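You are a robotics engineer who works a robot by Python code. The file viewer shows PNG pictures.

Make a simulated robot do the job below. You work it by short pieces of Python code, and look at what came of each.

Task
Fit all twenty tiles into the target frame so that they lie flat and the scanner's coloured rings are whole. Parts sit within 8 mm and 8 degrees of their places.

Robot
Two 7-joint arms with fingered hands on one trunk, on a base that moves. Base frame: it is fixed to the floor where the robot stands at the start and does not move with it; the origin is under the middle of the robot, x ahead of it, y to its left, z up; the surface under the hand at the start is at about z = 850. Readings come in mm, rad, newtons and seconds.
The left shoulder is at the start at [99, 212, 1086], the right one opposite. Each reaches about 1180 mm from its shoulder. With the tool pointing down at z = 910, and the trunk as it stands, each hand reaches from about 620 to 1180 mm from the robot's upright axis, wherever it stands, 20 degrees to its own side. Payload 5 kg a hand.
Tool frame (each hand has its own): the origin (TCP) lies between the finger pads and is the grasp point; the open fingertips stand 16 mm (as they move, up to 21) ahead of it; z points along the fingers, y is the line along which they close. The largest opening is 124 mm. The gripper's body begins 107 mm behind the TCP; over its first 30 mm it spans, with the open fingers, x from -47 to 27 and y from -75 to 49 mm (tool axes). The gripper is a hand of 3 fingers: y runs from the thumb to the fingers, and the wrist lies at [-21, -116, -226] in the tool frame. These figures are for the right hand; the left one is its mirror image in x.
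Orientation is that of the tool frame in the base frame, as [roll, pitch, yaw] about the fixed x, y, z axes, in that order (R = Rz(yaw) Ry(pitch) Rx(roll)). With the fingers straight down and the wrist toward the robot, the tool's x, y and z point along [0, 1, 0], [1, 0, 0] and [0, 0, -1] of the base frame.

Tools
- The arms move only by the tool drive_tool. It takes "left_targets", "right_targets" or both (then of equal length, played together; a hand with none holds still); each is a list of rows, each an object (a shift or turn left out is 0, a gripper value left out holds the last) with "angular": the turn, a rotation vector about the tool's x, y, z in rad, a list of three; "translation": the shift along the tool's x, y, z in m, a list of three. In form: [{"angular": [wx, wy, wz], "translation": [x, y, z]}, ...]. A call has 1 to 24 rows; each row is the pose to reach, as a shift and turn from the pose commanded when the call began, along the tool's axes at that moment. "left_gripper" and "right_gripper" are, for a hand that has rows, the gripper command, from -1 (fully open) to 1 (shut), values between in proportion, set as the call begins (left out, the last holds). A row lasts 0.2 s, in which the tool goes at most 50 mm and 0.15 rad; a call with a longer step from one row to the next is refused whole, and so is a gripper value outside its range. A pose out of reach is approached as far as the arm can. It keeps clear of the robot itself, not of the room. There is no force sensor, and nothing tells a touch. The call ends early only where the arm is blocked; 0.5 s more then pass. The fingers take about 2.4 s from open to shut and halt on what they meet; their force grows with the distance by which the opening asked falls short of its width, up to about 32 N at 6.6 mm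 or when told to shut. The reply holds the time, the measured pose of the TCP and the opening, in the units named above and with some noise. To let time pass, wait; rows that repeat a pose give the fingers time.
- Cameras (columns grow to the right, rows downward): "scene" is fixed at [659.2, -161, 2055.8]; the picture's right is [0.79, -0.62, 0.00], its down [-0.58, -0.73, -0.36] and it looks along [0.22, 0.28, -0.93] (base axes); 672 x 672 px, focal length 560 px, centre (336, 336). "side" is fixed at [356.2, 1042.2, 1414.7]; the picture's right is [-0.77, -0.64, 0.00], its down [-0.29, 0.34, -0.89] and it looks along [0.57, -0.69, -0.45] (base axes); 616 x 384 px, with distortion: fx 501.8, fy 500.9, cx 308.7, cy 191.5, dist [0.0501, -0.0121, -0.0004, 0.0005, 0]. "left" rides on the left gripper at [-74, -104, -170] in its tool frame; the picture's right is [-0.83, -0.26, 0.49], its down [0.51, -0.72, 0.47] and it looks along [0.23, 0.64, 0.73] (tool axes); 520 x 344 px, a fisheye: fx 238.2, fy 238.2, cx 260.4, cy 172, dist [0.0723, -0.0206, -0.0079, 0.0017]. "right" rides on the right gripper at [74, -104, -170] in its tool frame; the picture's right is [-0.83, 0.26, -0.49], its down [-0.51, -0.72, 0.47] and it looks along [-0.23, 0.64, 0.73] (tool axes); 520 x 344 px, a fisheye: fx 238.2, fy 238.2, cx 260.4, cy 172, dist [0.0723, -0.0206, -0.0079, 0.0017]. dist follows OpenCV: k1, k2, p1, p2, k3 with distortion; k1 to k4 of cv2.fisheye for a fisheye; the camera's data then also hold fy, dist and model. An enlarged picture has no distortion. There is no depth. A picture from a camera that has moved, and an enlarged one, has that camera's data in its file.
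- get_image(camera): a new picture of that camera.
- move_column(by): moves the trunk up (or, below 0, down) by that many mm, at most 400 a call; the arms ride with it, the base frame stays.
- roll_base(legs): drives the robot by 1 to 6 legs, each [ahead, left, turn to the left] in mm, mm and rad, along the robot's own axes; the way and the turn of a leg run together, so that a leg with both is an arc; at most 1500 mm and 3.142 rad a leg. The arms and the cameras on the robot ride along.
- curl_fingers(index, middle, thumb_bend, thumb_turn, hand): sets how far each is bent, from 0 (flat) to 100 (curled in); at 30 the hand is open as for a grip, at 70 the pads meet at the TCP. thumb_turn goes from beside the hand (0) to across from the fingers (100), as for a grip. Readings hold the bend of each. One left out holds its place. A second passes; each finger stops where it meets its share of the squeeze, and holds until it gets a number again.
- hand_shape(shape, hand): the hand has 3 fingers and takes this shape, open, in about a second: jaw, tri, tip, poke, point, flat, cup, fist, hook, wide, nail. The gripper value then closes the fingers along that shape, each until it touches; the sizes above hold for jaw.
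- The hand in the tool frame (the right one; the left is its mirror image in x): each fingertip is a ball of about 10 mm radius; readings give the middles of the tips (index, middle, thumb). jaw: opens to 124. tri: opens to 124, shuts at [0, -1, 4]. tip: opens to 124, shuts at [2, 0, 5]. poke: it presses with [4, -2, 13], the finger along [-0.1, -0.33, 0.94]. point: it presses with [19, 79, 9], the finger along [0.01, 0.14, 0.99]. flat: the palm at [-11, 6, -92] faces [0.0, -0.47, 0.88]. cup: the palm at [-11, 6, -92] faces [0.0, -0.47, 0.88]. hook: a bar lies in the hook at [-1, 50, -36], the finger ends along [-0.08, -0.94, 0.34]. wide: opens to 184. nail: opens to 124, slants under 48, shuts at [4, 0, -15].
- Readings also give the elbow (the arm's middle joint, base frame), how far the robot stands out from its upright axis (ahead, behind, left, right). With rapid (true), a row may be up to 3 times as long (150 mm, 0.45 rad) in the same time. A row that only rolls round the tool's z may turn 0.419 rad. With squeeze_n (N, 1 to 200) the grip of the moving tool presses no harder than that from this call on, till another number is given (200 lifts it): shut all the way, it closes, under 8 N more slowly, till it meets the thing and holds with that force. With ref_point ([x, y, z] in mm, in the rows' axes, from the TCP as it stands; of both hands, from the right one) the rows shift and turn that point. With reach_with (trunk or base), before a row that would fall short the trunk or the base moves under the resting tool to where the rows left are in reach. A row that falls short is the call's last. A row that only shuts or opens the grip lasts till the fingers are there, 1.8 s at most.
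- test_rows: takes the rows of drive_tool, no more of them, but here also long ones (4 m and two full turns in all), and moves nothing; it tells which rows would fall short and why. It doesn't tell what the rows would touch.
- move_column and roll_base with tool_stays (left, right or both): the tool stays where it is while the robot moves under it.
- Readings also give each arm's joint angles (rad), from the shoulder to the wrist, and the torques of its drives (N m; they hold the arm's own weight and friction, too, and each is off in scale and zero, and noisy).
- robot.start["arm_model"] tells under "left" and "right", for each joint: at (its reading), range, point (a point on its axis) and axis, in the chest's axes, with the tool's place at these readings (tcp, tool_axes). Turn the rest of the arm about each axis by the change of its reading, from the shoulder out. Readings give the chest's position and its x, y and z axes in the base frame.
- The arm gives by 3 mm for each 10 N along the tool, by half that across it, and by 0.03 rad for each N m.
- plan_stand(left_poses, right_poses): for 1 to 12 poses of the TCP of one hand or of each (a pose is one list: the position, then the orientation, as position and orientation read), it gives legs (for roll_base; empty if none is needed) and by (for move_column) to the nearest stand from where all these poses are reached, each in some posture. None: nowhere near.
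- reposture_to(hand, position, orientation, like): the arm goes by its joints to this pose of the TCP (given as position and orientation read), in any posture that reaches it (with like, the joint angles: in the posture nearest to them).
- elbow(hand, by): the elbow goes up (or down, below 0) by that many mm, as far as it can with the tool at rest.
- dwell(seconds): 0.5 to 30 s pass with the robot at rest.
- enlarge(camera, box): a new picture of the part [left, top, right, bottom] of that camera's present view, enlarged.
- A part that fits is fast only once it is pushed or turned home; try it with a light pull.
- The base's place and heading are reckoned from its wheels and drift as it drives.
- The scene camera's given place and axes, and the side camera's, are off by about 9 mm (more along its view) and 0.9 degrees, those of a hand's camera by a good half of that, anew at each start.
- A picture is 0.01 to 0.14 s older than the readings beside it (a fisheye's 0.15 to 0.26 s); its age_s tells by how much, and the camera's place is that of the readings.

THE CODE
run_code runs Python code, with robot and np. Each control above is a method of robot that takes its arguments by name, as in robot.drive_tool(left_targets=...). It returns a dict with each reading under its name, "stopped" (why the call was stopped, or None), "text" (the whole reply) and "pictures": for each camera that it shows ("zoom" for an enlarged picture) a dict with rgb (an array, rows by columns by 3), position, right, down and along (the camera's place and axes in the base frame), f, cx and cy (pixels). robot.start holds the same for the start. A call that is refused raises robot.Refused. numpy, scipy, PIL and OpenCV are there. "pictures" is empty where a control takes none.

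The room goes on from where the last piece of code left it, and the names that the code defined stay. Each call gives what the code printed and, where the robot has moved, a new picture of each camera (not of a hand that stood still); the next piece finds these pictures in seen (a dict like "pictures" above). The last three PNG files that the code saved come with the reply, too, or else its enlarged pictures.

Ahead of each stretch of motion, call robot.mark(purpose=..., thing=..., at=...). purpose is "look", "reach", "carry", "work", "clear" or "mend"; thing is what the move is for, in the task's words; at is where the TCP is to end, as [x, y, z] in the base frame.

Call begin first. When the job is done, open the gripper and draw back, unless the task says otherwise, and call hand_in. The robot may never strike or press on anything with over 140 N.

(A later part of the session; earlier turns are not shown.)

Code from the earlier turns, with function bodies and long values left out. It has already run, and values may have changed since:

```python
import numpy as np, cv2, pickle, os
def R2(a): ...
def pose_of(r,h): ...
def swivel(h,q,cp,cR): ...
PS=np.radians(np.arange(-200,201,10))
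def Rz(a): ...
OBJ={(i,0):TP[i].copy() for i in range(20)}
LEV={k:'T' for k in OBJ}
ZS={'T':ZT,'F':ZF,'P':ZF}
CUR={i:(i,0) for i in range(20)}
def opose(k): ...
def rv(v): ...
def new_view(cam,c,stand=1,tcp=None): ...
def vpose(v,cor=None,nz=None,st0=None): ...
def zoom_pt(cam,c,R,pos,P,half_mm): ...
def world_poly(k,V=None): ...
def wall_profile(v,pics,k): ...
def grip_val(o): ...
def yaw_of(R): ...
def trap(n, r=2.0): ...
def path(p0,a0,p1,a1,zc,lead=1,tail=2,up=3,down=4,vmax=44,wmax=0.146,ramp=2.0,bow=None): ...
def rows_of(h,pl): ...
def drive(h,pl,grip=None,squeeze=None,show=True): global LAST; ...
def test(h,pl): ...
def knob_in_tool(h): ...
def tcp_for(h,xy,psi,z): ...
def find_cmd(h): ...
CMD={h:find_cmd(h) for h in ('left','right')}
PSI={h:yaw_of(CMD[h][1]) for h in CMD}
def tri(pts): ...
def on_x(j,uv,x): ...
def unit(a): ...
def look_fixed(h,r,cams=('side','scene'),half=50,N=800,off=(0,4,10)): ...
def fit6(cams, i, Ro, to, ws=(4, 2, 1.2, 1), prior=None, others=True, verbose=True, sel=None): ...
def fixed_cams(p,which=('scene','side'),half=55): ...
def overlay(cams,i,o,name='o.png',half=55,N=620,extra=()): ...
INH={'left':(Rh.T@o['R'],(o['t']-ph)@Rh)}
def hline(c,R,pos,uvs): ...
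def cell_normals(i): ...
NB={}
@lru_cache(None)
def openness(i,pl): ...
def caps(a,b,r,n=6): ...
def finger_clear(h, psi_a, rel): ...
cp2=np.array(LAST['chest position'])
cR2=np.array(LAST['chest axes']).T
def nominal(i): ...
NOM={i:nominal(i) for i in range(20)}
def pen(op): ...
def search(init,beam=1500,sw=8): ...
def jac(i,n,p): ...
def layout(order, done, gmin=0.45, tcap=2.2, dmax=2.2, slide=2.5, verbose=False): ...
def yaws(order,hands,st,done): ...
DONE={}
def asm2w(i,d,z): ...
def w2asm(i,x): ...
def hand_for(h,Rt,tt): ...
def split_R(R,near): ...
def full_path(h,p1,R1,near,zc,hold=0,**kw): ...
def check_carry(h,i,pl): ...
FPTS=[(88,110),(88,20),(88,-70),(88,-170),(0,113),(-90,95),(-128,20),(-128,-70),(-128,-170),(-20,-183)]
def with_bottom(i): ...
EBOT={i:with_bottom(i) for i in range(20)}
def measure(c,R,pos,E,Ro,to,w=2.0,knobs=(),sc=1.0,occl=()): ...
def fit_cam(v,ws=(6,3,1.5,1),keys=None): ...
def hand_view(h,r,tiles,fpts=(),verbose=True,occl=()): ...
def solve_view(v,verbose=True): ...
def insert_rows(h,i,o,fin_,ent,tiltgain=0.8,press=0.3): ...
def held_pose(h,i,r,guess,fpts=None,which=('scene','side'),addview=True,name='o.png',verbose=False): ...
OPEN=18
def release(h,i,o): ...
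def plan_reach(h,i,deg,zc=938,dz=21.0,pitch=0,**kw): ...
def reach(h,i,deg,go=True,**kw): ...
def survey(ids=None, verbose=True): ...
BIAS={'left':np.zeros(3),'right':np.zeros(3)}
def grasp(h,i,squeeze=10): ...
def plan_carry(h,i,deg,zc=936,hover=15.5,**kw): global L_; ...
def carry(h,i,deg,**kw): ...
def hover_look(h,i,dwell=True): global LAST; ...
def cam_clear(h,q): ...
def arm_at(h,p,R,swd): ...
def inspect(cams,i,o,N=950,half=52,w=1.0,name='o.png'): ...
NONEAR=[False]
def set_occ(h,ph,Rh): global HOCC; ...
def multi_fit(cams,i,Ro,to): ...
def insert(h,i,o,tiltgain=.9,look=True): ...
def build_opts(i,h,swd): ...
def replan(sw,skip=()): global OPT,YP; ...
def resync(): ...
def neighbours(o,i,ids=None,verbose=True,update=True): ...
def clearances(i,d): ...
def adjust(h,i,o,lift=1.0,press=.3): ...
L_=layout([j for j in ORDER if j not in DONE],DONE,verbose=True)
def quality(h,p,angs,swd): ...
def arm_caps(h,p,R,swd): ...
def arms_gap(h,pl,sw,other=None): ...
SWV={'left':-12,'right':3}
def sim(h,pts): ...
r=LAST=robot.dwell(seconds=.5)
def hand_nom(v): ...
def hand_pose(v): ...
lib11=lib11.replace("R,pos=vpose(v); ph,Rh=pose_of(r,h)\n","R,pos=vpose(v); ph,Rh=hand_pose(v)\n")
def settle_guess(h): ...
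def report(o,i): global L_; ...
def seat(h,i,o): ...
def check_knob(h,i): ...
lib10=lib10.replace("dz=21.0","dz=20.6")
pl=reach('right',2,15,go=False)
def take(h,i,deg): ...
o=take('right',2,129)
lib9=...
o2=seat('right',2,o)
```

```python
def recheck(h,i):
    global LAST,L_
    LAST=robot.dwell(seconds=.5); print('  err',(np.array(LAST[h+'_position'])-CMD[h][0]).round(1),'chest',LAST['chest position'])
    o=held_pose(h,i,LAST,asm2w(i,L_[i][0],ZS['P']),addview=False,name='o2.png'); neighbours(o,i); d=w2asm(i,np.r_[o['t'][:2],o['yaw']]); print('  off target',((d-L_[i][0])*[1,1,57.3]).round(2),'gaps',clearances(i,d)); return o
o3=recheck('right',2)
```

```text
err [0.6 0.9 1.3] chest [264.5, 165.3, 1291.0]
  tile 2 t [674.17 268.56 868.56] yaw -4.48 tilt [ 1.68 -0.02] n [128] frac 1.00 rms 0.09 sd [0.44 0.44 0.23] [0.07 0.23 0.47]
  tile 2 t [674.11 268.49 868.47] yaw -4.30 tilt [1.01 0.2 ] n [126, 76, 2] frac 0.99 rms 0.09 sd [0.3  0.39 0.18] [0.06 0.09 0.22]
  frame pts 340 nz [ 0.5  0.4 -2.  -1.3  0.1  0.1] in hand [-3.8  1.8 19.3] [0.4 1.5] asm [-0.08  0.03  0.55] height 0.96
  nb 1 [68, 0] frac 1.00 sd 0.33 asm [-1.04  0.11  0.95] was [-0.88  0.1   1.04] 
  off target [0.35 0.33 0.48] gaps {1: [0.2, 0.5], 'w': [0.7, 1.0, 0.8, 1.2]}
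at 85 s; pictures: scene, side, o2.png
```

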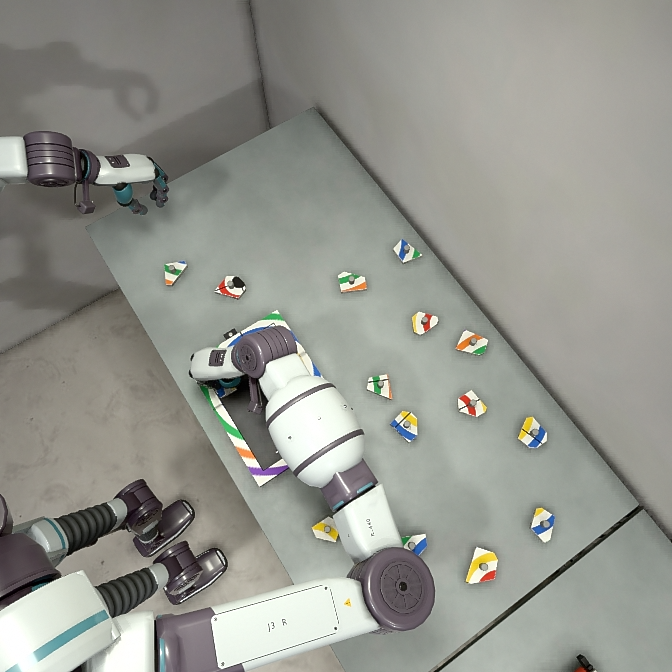

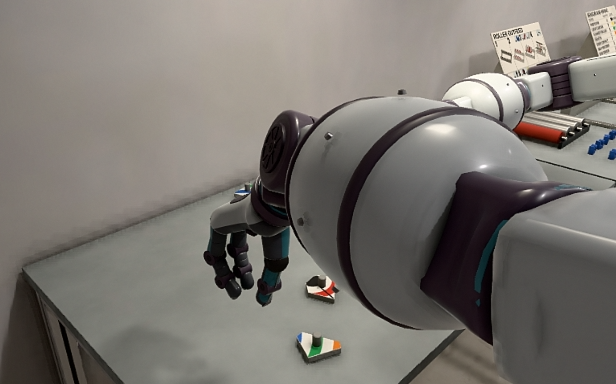

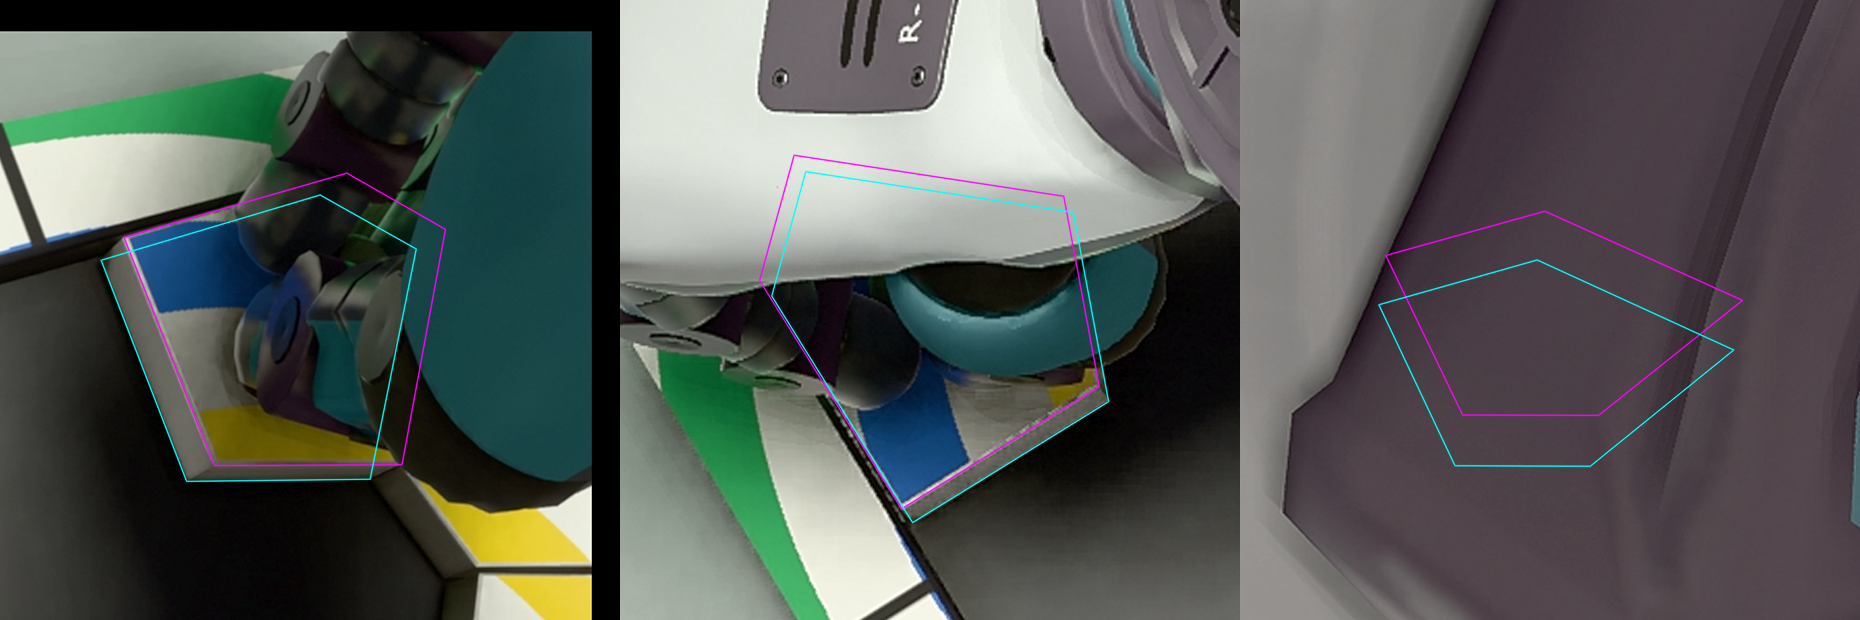

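```python
lib9=lib9.replace("tiltgain=0.8,press=0.3","tiltgain=0.8,press=1.1").replace("11,7,3,1.0,-press]","11,7,3,0.6,-press]"); exec(lib9)
def release(h,i,o,down=0.):
    robot.mark(purpose='clear',thing='tile',at=CMD[h][0].round().tolist())
    pl=[CMD[h]] if down<=0 else [(CMD[h][0]-[0,0,down],CMD[h][1])]*3
    drive(h,pl,grip=grip_val(OPEN),show=False)
    k=(i,1); OBJ[k]=np.r_[o['t'][:2],o['yaw']]; LEV[k]='P'; CUR[i]=k; DONE[i]=w2asm(i,OBJ[k])
def settle_guess(h,i):
    Ri,ti=INH[h]; s=1 if h=='left' else -1; Rh=CMD[h][1]
    want=unit([np.radians(-.3*s),np.radians(2.4),-1]); R0=Rh.T@Rz(OBJ[i,0][2]+s*np.radians(3.7)); Q=rv(np.cross(R0[:,2],want))
    INH[h]=(Q@R0,np.array([ti[0],ti[1]-.2,ti[2]+.4]))
def take(h,i,deg):
    g=grasp(h,i); assert g['frac']>.8 and g['n'][0]>40
    settle_guess(h,i); pl,a1,ok=plan_carry(h,i,deg); gp=arms_gap(h,pl,SWV); print('  arms, wall',gp); assert ok and gp[0]>40 and gp[1]>5
    robot.mark(purpose='carry',thing='tile',at=(pl[-1][0]-[0,0,15.5]).round().tolist())
    drive(h,pl); PSI[h]=a1; q=np.array(LAST[h+'_joint angles']); SWV[h]=np.degrees(swivel(h,q,cp2,cR2)); print('  swivel %.0f'%SWV[h],'cam',np.round(cam_clear(h,q)))
    o=hover_look(h,i); report(o,i); return o
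lib11=lib11.replace("def plan_carry(h,i,deg,zc=936","def plan_carry(h,i,deg,zc=940"); exec(lib11)
PSI['right']=yaw_of(CMD['right'][1]); replan({'left':-12,'right':-10},skip=[2])
release('right',2,o3,down=1.0)
r=reach('right',8,YP[8][0]); k=check_knob('right',8); survey()
```

```text
8 right 40 > 53 fingers 6.1 [  0.92   0.5  110.   110.  ]
6 left 50 > -123 fingers 9.0 [  0.16   0.7  110.    76.84]
19 right 110 > -10 fingers 9.0 [  0.33   0.28  63.89 110.  ]
12 right 10 > 3 fingers 9.0 [  0.9    0.17 110.   110.  ]
14 right -20 > 79 fingers 4.7 [  0.34   0.67 110.   110.  ]
11 right 100 > 21 fingers 7.5 [  0.51   0.39  67.76 110.  ]
16 right 160 > -7 fingers 7.9 [  0.24   0.16  59.74 110.  ]
18 right -10 > 109 fingers 9.0 [  0.52   0.57 110.   110.  ]
17 right 90 > 69 fingers 6.2 [  0.3    0.38  67.8  110.  ]
13 right 60 > 46 fingers 9.0 [  0.41   0.46  87.96 110.  ]
9 right -30 > 124 fingers 9.0 [  0.7    0.66 110.    85.41]
5 left -90 > -59 fingers 9.0 [  0.66   0.46  72.28 110.  ]
10 left -10 > -78 fingers 8.0 [  0.66   0.79 110.   110.  ]
4 left 20 > 4 fingers 9.0 [  0.67   0.32 110.   110.  ]
7 left -40 > -17 fingers 9.0 [  1.11   0.52 110.   110.  ]
reach right 8 18 rows; every row is in reach
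right t 90.2 pos [1113.5  101.3  880.7] err [-0.   1.1 -1.1] [-1.   1.2  3.1] open 17.7 elbow [ 693. -260. 1160.] q [ 1.67  0.53 -1.45  1.28  1.3  -0.82  0.06] chest z 1293.3
  knob in tool [-5.2  2.8 22. ] n [130] frac 0.96 swivel -7 cam [-22. 109.]
  placed 1 278 0.09 moved [ 0.17  0.28 -0.12] asm [-0.89  0.41  0.82]
  placed 0 245 0.07 moved [ 0.01 -0.01  0.  ] asm [0.79 0.22 0.31]
  placed 3 291 0.09 moved [ 0.01 -0.01 -0.01] asm [-0.2   0.8  -0.14]
  placed 15 274 0.08 moved [-0.02 -0.03 -0.1 ] asm [0.84 0.03 0.01]
  placed 2 277 0.08 moved [-0.01  0.09  0.28] asm [-0.1   0.12  0.84]
at 90 s; pictures: scene, right, side, k.png
```

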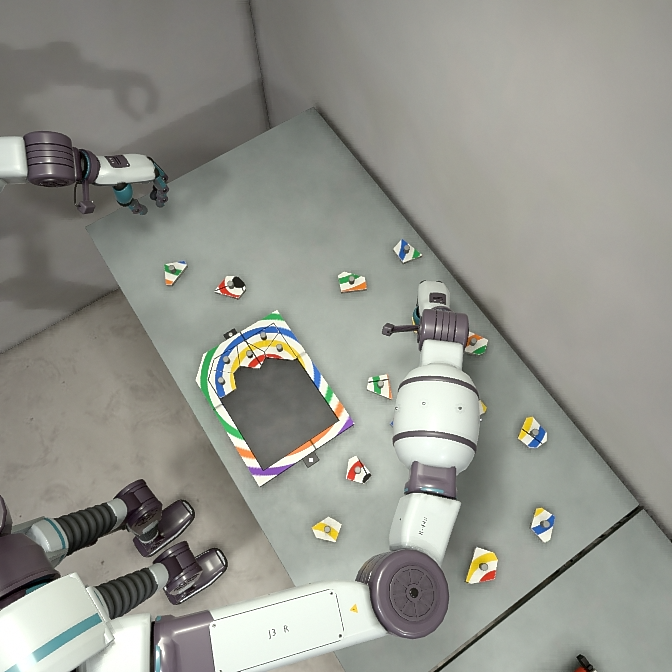

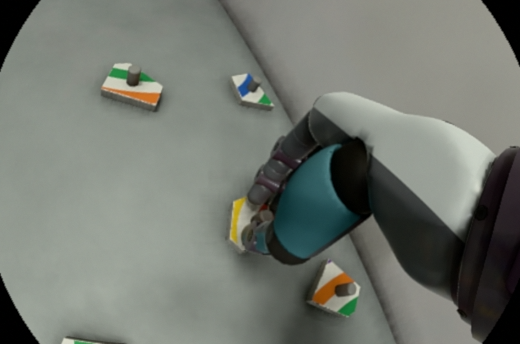

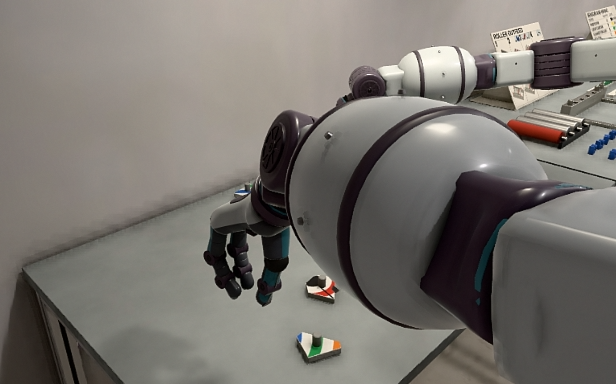

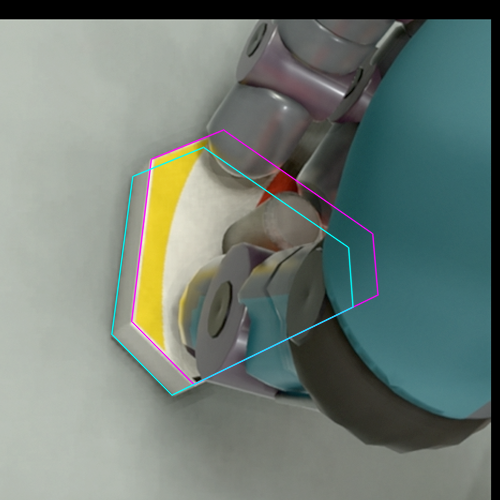

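```python
o=take('right',8,53)
```

```text
tips [[8.5, 7.5, 4.8], [-15.9, 11.0, 4.8], [-0.2, -12.9, 2.4]] opening 4.2
  in hand [-4.9  1.5 19.9] tilt [2.1 0.1] turned -3.5 shift [0.9 0.9 0.9] n [128] frac 0.99
8:2.2 6:2.2 19:2.1 12:2.1 14:1.8 11:2.2 16:2.2 18:2.2 17:2.2 13:1.8 9:1.4 5:1.6 10:1.8 4:1.5 7:1.6
carry right 8 14 rows to 53 deg; clear 10.7; every row is in reach final [ 0.62  0.68 -0.  ] entry [ 0.81 -1.82]
  arms, wall (306, 88)
right t 95.0 pos [716.9 244.7 904.3] err [0.2 0.5 1.4] [0.7 3.  0.6] open 2.7 elbow [ 647. -311. 1123.] q [ 1.56  0.66 -1.55  2.29  0.7  -1.09  0.8 ] chest z 1292.8
  swivel -11 cam [-70.  86.]
BA rms 0.144 Z {'T': np.float64(861.67), 'F': np.float64(867.64), 'P': np.float64(867.64)} sdZ 0.93 sc 0.9980 F [762.2  217.79] -4.86 [0.33 0.33]
  tile 8 t [722.62 243.41 883.9 ] yaw -2.26 tilt [-0.59  0.4 ] n [126] frac 0.98 rms 0.12 sd [0.73 0.35 0.35] [0.45 0.25 0.86]
  tile 8 t [722.46 243.31 884.19] yaw -2.51 tilt [-0.98  0.59] n [126, 30, 0] frac 0.97 rms 0.12 sd [0.37 0.27 0.15] [0.1  0.08 0.21]
  frame pts 581 nz [-0.7  1.2  0.3 -1.7 -1.3 -0.1] in hand [-5.   0.3 19.8] [0.6 3.5] asm [ 0.62 -2.56  2.35] height 16.55
  nb 1 [210, 65] frac 0.95 sd 0.14 asm [-0.87  0.52  0.85] was [-0.89  0.41  0.82] 
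  nb 2 [234, 106] frac 0.96 sd 0.13 asm [-0.06  0.2   0.83] was [-0.1   0.12  0.84] 
  nb 3 [70, 100] frac 1.00 sd 0.20 asm [-0.23  0.86 -0.13] was [-0.2   0.8  -0.14] 
  entry [ 0.82 -1.79  0.01] room 2.2 final [0.62 0.71 0.01] error [-0.2  -0.78  2.34] tilt [-1.   0.6] hand-only diff [ 0.16  0.09 -0.29] true-cmd [1.2 1.1 1.1]
at 95 s; pictures: scene, right, side, g.png, o.png
```

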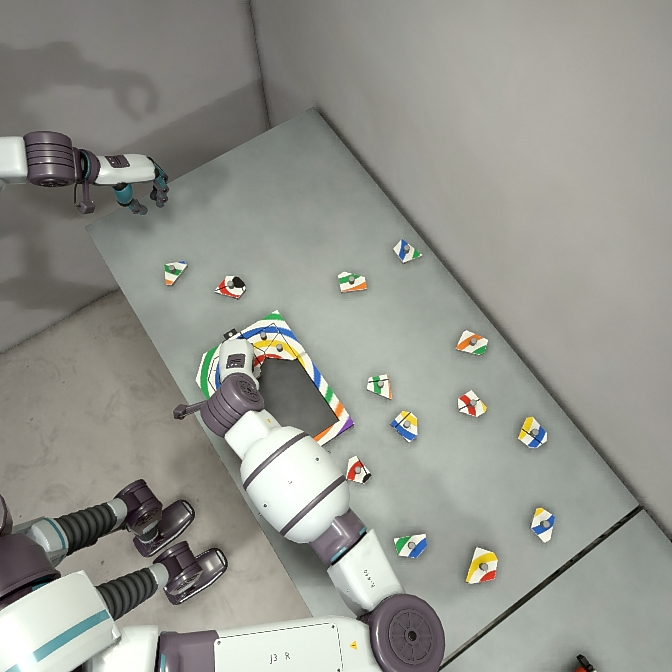

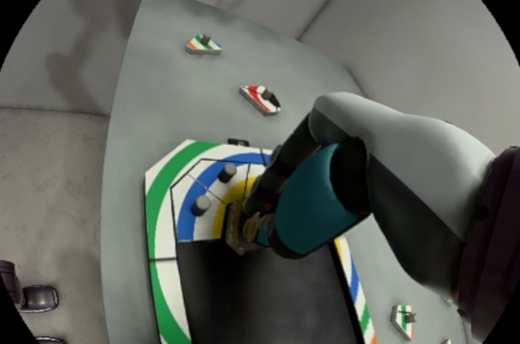

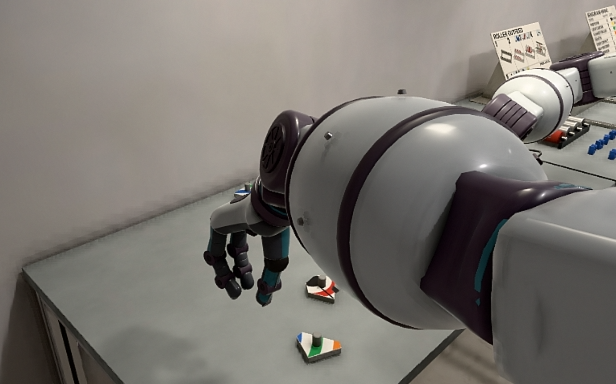

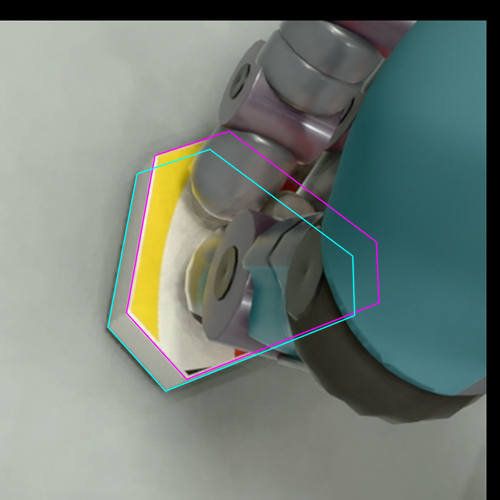

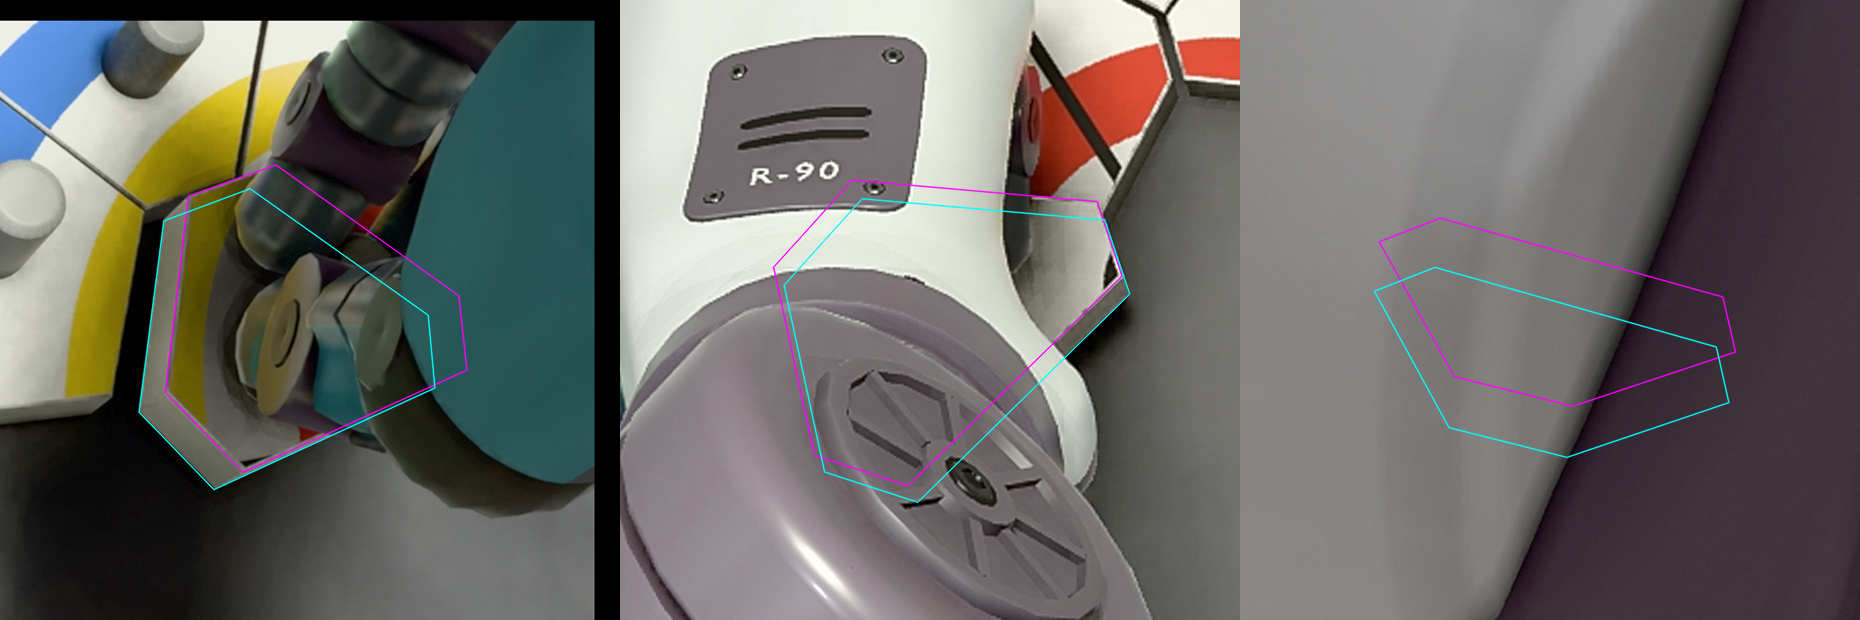

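```python
def seat(h,i,o):
    insert(h,i,o,look=False); return recheck(h,i)
o2=seat('right',8,o)
```

```text
right t 97.1 pos [716.6 248.7 885.7] err [-0.2  1.2  0.5] [-2.2  0.6  5.3] open 3.8 elbow [ 638. -309. 1103.] q [ 1.51  0.65 -1.56  2.28  0.62 -1.09  0.84] chest z 1292.1
  err [-0.2  1.1  0.3] chest [263.9, 164.6, 1292.1]
  tile 8 t [721.46 246.66 871.37] yaw -4.88 tilt [-3.31 -5.5 ] n [80] frac 0.99 rms 0.07 sd [1.08 3.74 0.72] [1.78 1.04 2.15]
  tile 8 t [720.69 246.21 872.2 ] yaw -5.10 tilt [-3.34 -4.09] n [78, 9, 0] frac 0.97 rms 0.06 sd [0.97 0.97 0.29] [0.37 0.18 0.95]
  frame pts 571 nz [ 0.1  0.5 -1.  -0.7 -1.7  0.2] in hand [-4.1 -1.4 14.9] [5.7 3.4] asm [-1.39  0.17 -0.24] height 4.56
  nb 1 [204, 70] frac 0.96 sd 0.15 asm [-0.86  0.54  0.86] was [-0.87  0.52  0.85] 
  nb 2 [224, 111] frac 0.96 sd 0.14 asm [-0.08  0.24  0.79] was [-0.06  0.2   0.83] 
  nb 3 [48, 111] frac 0.96 sd 0.21 asm [-0.19  0.84 -0.03] was [-0.23  0.86 -0.13] 
  off target [-2.01 -0.55 -0.25] gaps {1: [1.0, 1.4], 2: [-0.6, 0.0], 3: [2.2, 2.4]}
at 98 s; pictures: scene, right, side, o2.png
```

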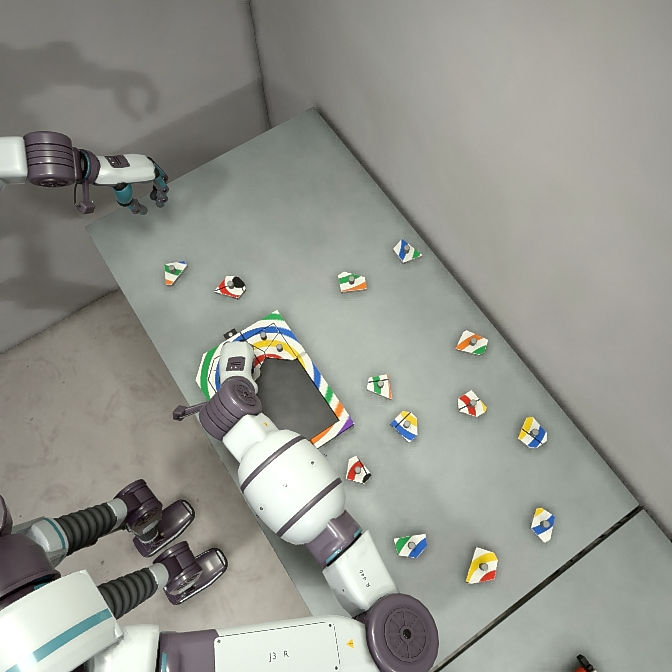

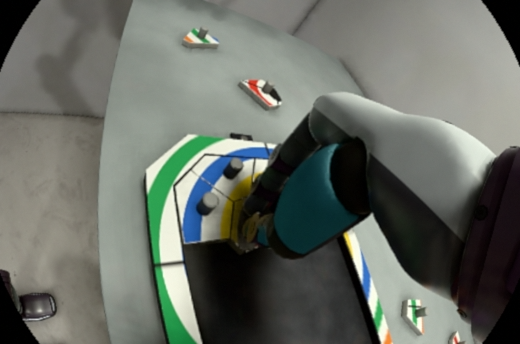

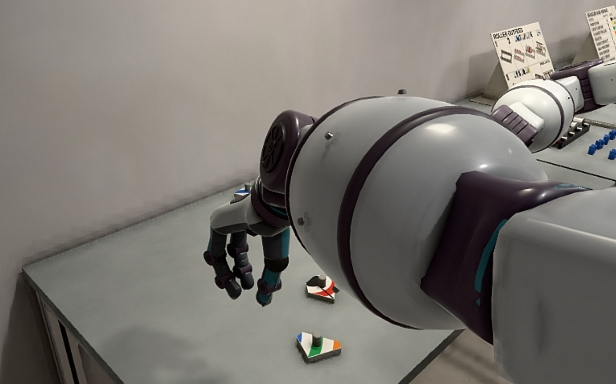

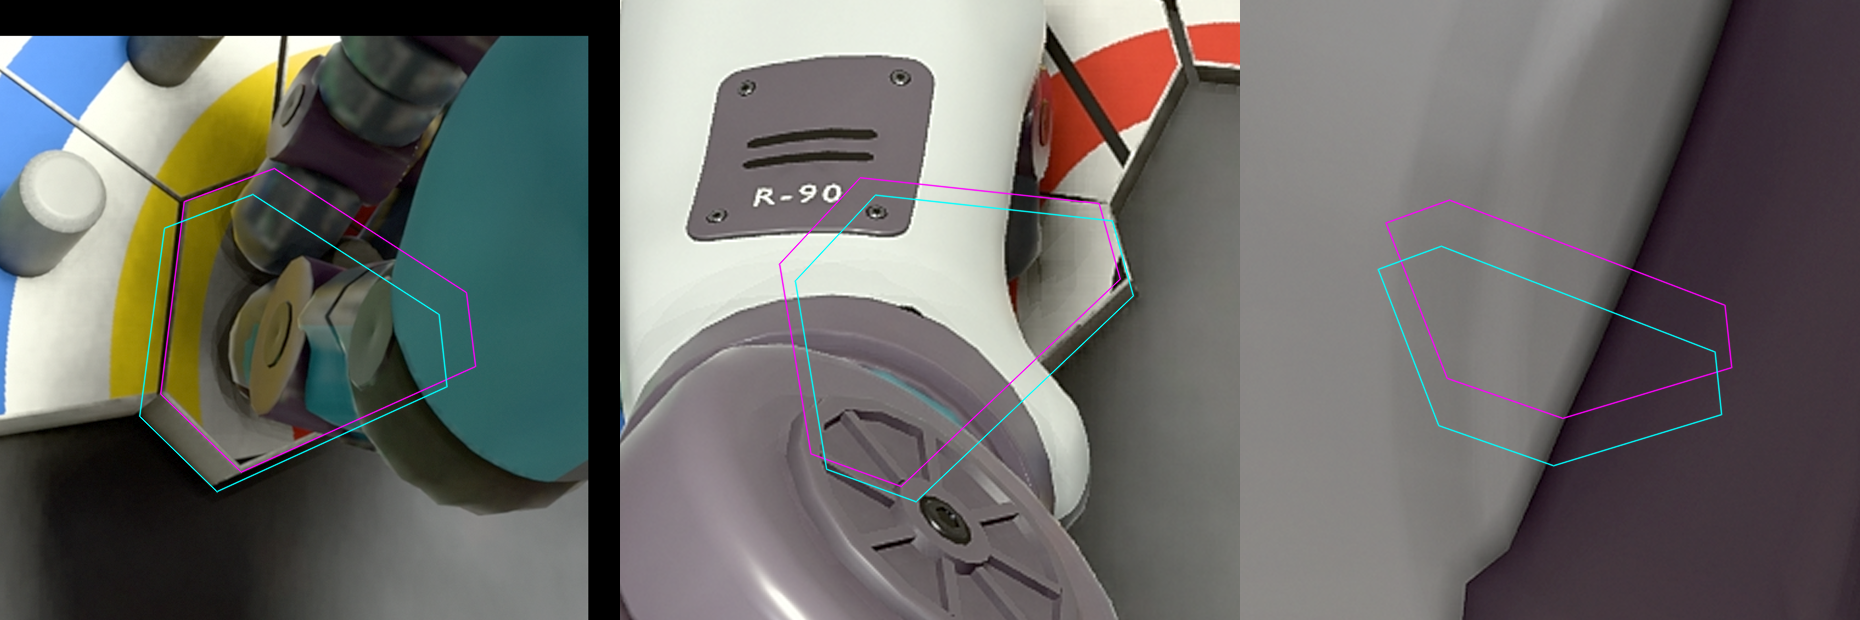

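```python
def seated_fit(h,i,v,cams,name='o2.png'):
    ph,Rh=hand_pose(v); Ro,to=Rh@INH[h][0],ph+Rh@INH[h][1]; set_occ(h,ph,Rh); NONEAR[0]=True
    E=EBOT[i]; sel=np.array([not(e[4]==9 and (NB[i,int(e[5])]=='w' or NB[i,int(e[5])] in DONE)) for e in E]); best=None
    t0=np.r_[to[:2],max(to[2],ZS['P'])]; R0=Rz(np.arctan2(Ro[1,0]-Ro[0,1],Ro[0,0]+Ro[1,1]))
    for da in (0,.04,-.04):
        for ws in ((2.5,1.2,1),(1.2,1)):
            o=fit6(cams,i,Rz(da)@R0,t0,ws=ws,prior=(R0,t0,np.r_[.015,.015,.1,2,2,.7]),verbose=False,sel=sel)
            if o is not None and (best is None or sum(o['n'])*o['frac']>sum(best['n'])*best['frac']): best=o
    NONEAR[0]=False; set_occ(None,0,0); o=best; o['view']=v; o['cams']=cams
    print('  seated',i,'asm',(w2asm(i,np.r_[o['t'][:2],o['yaw']])*[1,1,57.3]).round(2),'height %.2f (by grip %.2f)'%(o['t'][2]-ZS['P'],to[2]-ZS['P']),'tilt',o['tilt'].round(1),'n',o['n'],'frac %.2f rms %.2f'%(o['frac'],o['rms']),'slip',(o['t']-to).round(1))
    overlay(cams[:2],i,o,name,N=750); return o
def recheck(h,i):
    global LAST
    r=LAST=robot.dwell(seconds=.5); ph,Rh=pose_of(r,h); to=ph+Rh@INH[h][1]
    tl=[j for j in range(20) if CUR[j] is not None and j not in DONE and np.linalg.norm(OBJ[CUR[j]][:2]-to[:2])<330]
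    v=hand_view(h,r,tl,FPTS,verbose=False); R,pos=vpose(v); cams=[(zoom_pt(h,v['full'],R,pos,to,58),R,pos)]+fixed_cams(to,('scene',))
    o=seated_fit(h,i,v,cams); neighbours(o,i); d=w2asm(i,np.r_[o['t'][:2],o['yaw']]); print('  off target',((d-L_[i][0])*[1,1,57.3]).round(2),'gaps',clearances(i,d)); return o
o2=seated_fit('right',8,o2['view'],o2['cams'][:2]); print(clearances(8,w2asm(8,np.r_[o2['t'][:2],o2['yaw']])))
```

```text
seated 8 asm [0.19 1.08 0.19] height 0.15 (by grip -0.30) tilt [-0.4 -0.2] n [83, 19] frac 0.97 rms 0.11 slip [-0.3 -0.2  0.4]
{1: [0.6, 0.9], 2: [0.7, 1.1], 3: [0.6, 0.4]}
at 98 s; pictures: o2.png
```

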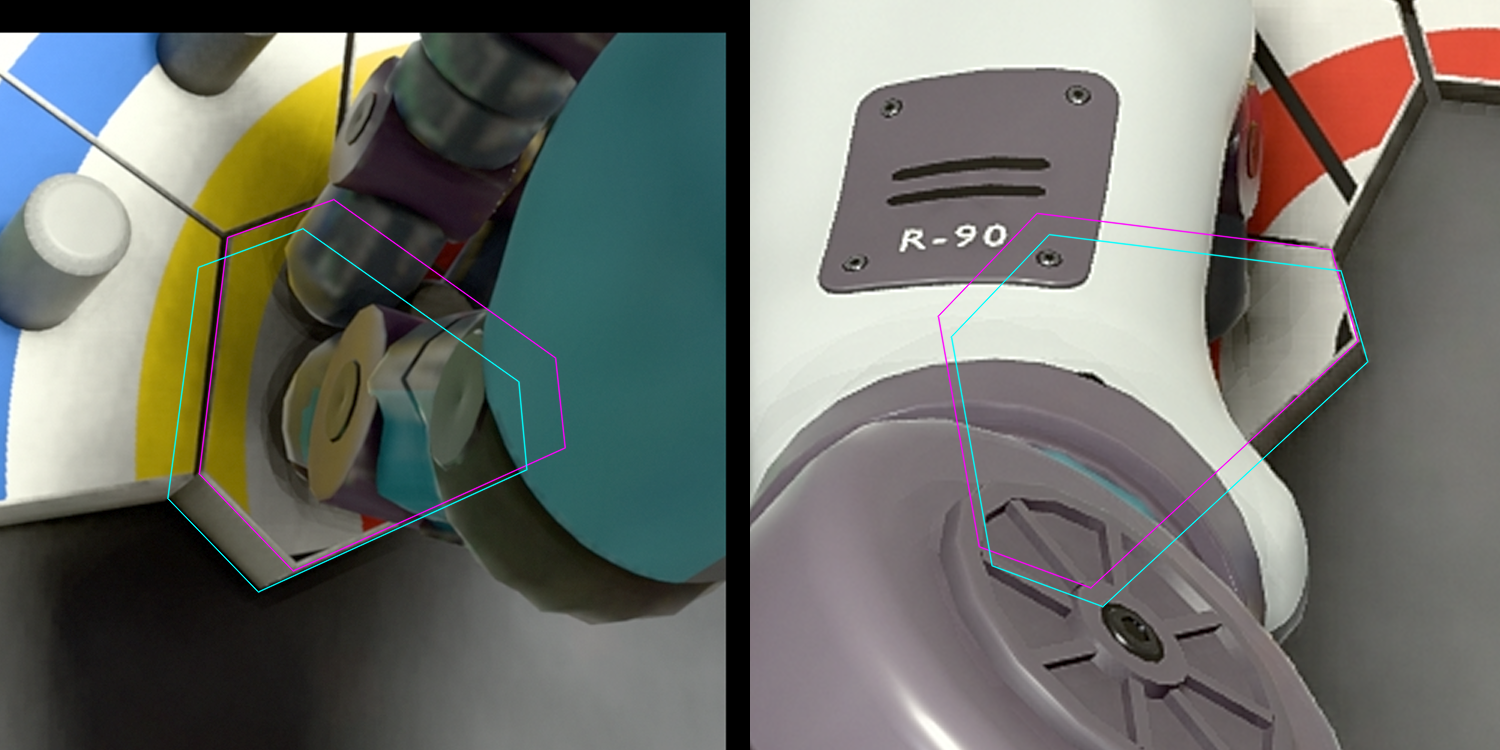

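```python
def drive2(pls,grips):
    global LAST
    N=max(len(p) for p in pls.values()); assert N<=24
    pls={h:p+[p[-1]]*(N-len(p)) for h,p in pls.items()}; kw={}
    for h in pls: kw[h+'_targets']=rows_of(h,pls[h]); kw[h+'_gripper']=grips[h]
    r=LAST=robot.drive_tool(**kw)
    for h in pls:
        CMD[h]=pls[h][-1]; pm,Rm=pose_of(r,h); print(h,'pos',pm.round(1),'err',(pm-CMD[h][0]).round(1),'elbow',np.round(r[h+'_elbow']),'q',np.round(r[h+'_joint angles'],2))
    if r['stopped']: print(r['text']); raise RuntimeError('stopped')
    return r
def gap2(pls):
    N=max(len(p) for p in pls.values()); P={h:p+[p[-1]]*(N-len(p)) for h,p in pls.items()}
    return [arms_gap('right',[P['right'][k]],SWV,P['left'][k])[0] for k in range(N)]
SWV['left']=np.degrees(swivel('left',np.array(LAST['left_joint angles']),cp2,cR2)); print(SWV)
for a in (30,40,50): print(a,quality('left',np.r_[OBJ[6,0][:2],883],PS,-5)[0][int((a+200)/10)].round(2),[x[int((a-170+200)/10)].round(2) for x in quality('left',np.r_[NOM[6],900],PS-np.radians(3),-8)])
BIAS['left']=np.array([0,.6,-.6]); BIAS['right']=np.array([.8,1.1,.4])
pr,ar=plan_reach('right',19,105); pL,aL=plan_reach('left',6,40,zc=None,lead=0,tail=2,vmax=25); pL=[CMD['left']]*(len(pr)-len(pL))+pL
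print(len(pr),len(pL),test('right',pr),test('left',pL),gap2({'left':pL,'right':pr})); print(np.array([p for p,R in pL[-6:]]).round())
```

```text
{'left': np.float64(8.709893350447654), 'right': np.float64(-10.505445623573863)}
30 0.45 [np.float64(0.57), np.float64(65.36)]
40 0.33 [np.float64(0.67), np.float64(72.7)]
50 0.22 [np.float64(0.77), np.float64(81.56)]
22 22 every row is in reach every row is in reach [312, 304, 306, 332, 371, 411, 451, 491, 531, 563, 578, 585, 592, 600, 607, 616, 625, 626, 615, 610, 611, 612]
[[815. 493. 924.]
 [820. 469. 912.]
 [824. 451. 900.]
 [825. 445. 891.]
 [825. 445. 885.]
 [825. 445. 883.]]
at 98 s; pictures: scene, side
```

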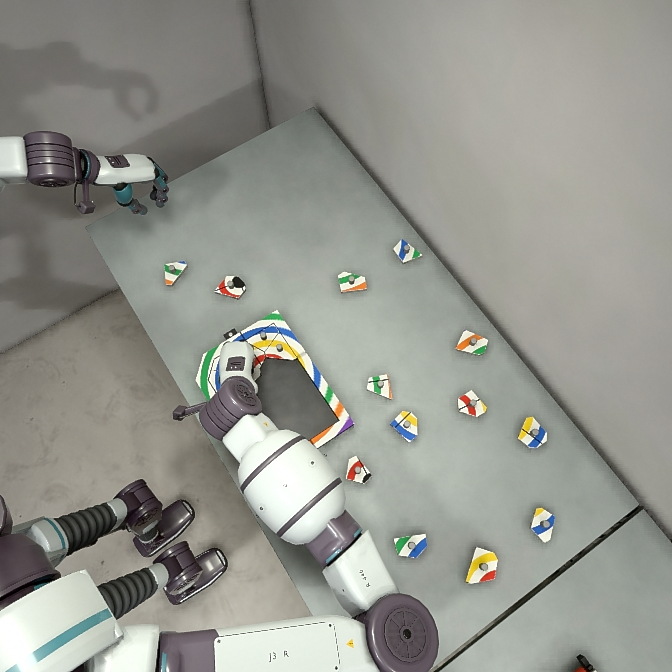

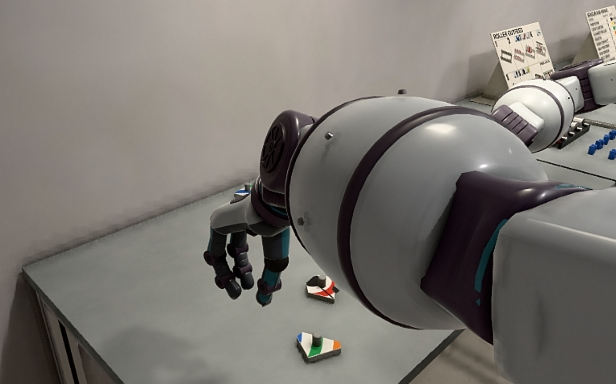

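```python
pL,aL=plan_reach('left',6,40,zc=None,lead=0,tail=5,vmax=32); print(np.array([p for p,R in pL[-7:]]).round()); pL=[CMD['left']]*(len(pr)-len(pL))+pL
assert min(gap2({'left':pL,'right':pr}))>100
release('right',8,o2)
robot.mark(purpose='reach',thing='tile',at=pL[-1][0].round().tolist())
r=drive2({'left':pL,'right':pr},{'left':grip_val(OPEN),'right':grip_val(OPEN)}); PSI['left']=aL; PSI['right']=ar
k=check_knob('right',19); k=check_knob('left',6); survey()
```

```text
[[824. 453. 931.]
 [825. 445. 920.]
 [825. 445. 909.]
 [825. 445. 899.]
 [825. 445. 890.]
 [825. 445. 885.]
 [825. 445. 883.]]
left pos [825.2 446.3 883.1] err [0.  0.9 0.2] elbow [ 505.  775. 1143.] q [ 1.37  1.06 -1.31  2.22  0.56 -1.69  1.81]
right pos [ 859.4 -366.8  881.3] err [ 0.5 -0.1 -0.6] elbow [ 482. -476. 1216.] q [ 1.63  1.19 -1.47  1.28  2.15 -1.48 -1.86]
  knob in tool [-3.4  1.5 21.4] n [174] frac 1.00 swivel 6 cam [80. 77.]
  knob in tool [ 4.5  1.  21.9] n [86] frac 1.00 swivel -7 cam [-91.  63.]
  placed 1 278 0.09 moved [-0.02 -0.13 -0.02] asm [-0.87  0.41  0.83]
  placed 0 244 0.07 moved [-0.   -0.01 -0.  ] asm [0.78 0.21 0.31]
  placed 3 288 0.10 moved [ 0.14 -0.02  0.01] asm [-0.05  0.84 -0.02]
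  placed 15 265 0.08 moved [-0.01  0.01 -0.  ] asm [0.84 0.04 0.01]
  placed 2 277 0.08 moved [-0.03 -0.11  0.04] asm [-0.1   0.13  0.83]
  placed 8 226 0.06 moved [ 0.02  0.03 -0.03] asm [0.21 1.11 0.16]
at 104 s; pictures: scene, right, left, side, k.png
```

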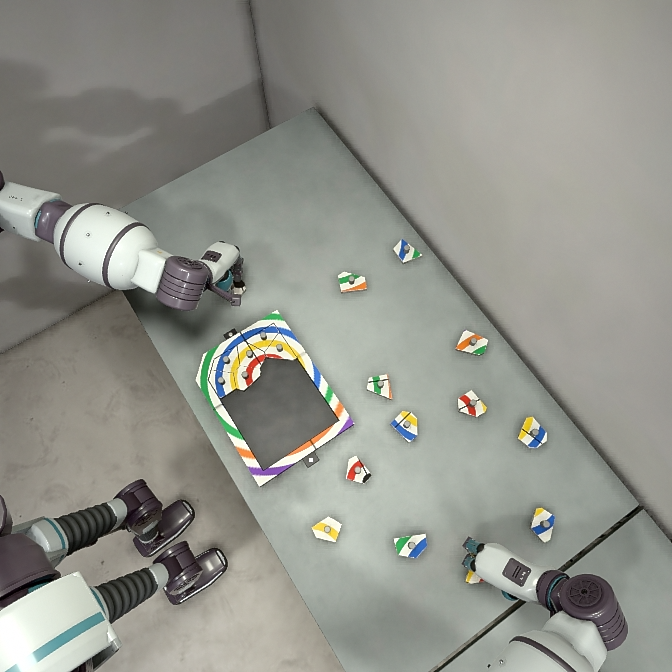

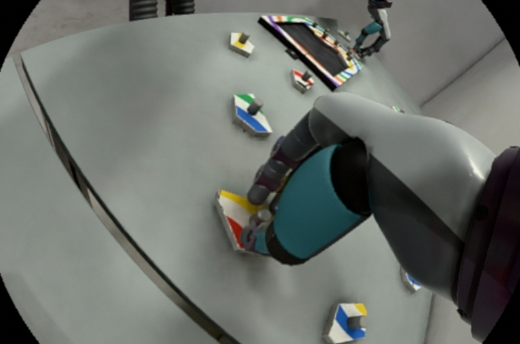

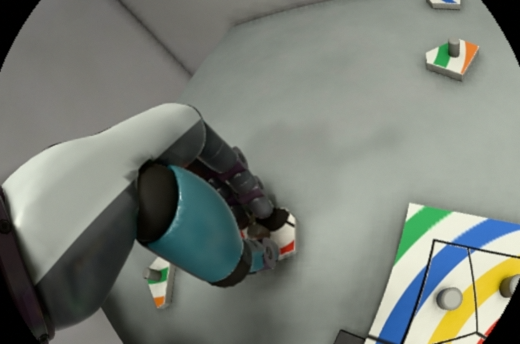

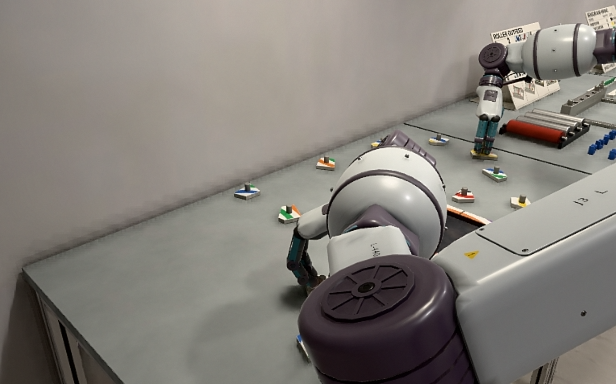

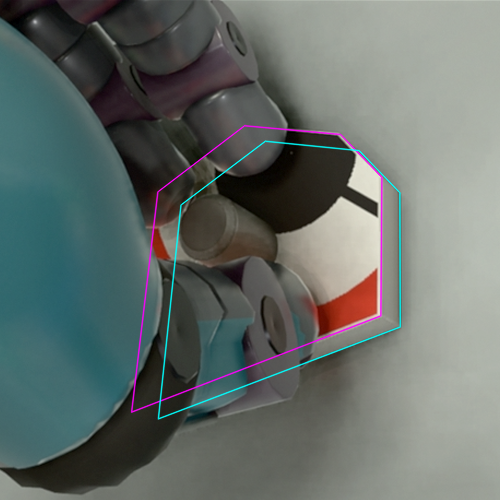

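```python
SWV={'left':-7,'right':6}
o=take('left',6,-134)
```

```text
tips [[-9.6, 9.3, 3.9], [15.1, 11.8, 4.9], [0.1, -12.2, 3.2]] opening 3.6
  in hand [ 4.7  2.2 21.3] tilt [-0.2  0.4] turned 2.9 shift [ 0.2  1.3 -1.5] n [146] frac 1.00
6:2.2 19:2.2 12:2.1 14:1.7 11:2.2 16:2.2 18:2.2 17:2.2 13:1.8 9:1.4 5:1.6 10:1.8 4:1.5 7:1.6
carry left 6 23 rows to -134 deg; clear 8.4; every row is in reach final [0.76 0.77 0.01] entry [ 0.76 -1.51]
  arms, wall (474, 347)
left t 110.4 pos [784.1 225.7 905.6] err [0.6 1.3 0.3] [-2.1  0.3 -4.6] open 2.6 elbow [ 642.  665. 1149.] q [ 1.59  0.73 -1.41  1.8   1.95 -1.37 -1.36] chest z 1292.1
  swivel -9 cam [86. 70.]
BA rms 0.144 Z {'T': np.float64(861.71), 'F': np.float64(867.67), 'P': np.float64(867.67)} sdZ 0.93 sc 0.9979 F [762.22 217.88] -4.86 [0.32 0.31]
  tile 6 t [785.42 220.25 884.08] yaw -5.95 tilt [0.15 1.47] n [99] frac 1.00 rms 0.09 sd [0.57 0.75 0.32] [0.18 0.42 0.87]
  tile 6 t [785.47 220.5  884.63] yaw -5.57 tilt [-0.39  0.93] n [99, 124, 0] frac 1.00 rms 0.09 sd [0.24 0.24 0.09] [0.03 0.03 0.09]
  frame pts 987 nz [-0.5 -0.3 -0.4 -0.1 -0.8 -0.4] in hand [ 4.7  1.5 20.5] [0.2 1.4] asm [ 1.31 -0.78 -0.71] height 16.95
  nb 3 [285, 159] frac 0.99 sd 0.11 asm [-0.15  0.83 -0.08] was [-0.05  0.84 -0.02] 
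  nb 8 [221, 221] frac 0.98 sd 0.15 asm [0.17 1.13 0.23] was [0.21 1.11 0.16] 
  nb 15 [254, 59] frac 0.96 sd 0.13 asm [0.72 0.05 0.11] was [0.84 0.04 0.01] 
  entry [ 0.71 -1.59  0.04] room 2.2 final [0.71 0.69 0.04] error [ 0.6   0.81 -0.76] tilt [-0.4  0.9] hand-only diff [-0.06 -0.25 -0.54] true-cmd [ 0.2  0.9 -0.3]
at 111 s; pictures: scene, left, side, g.png, o.png
```

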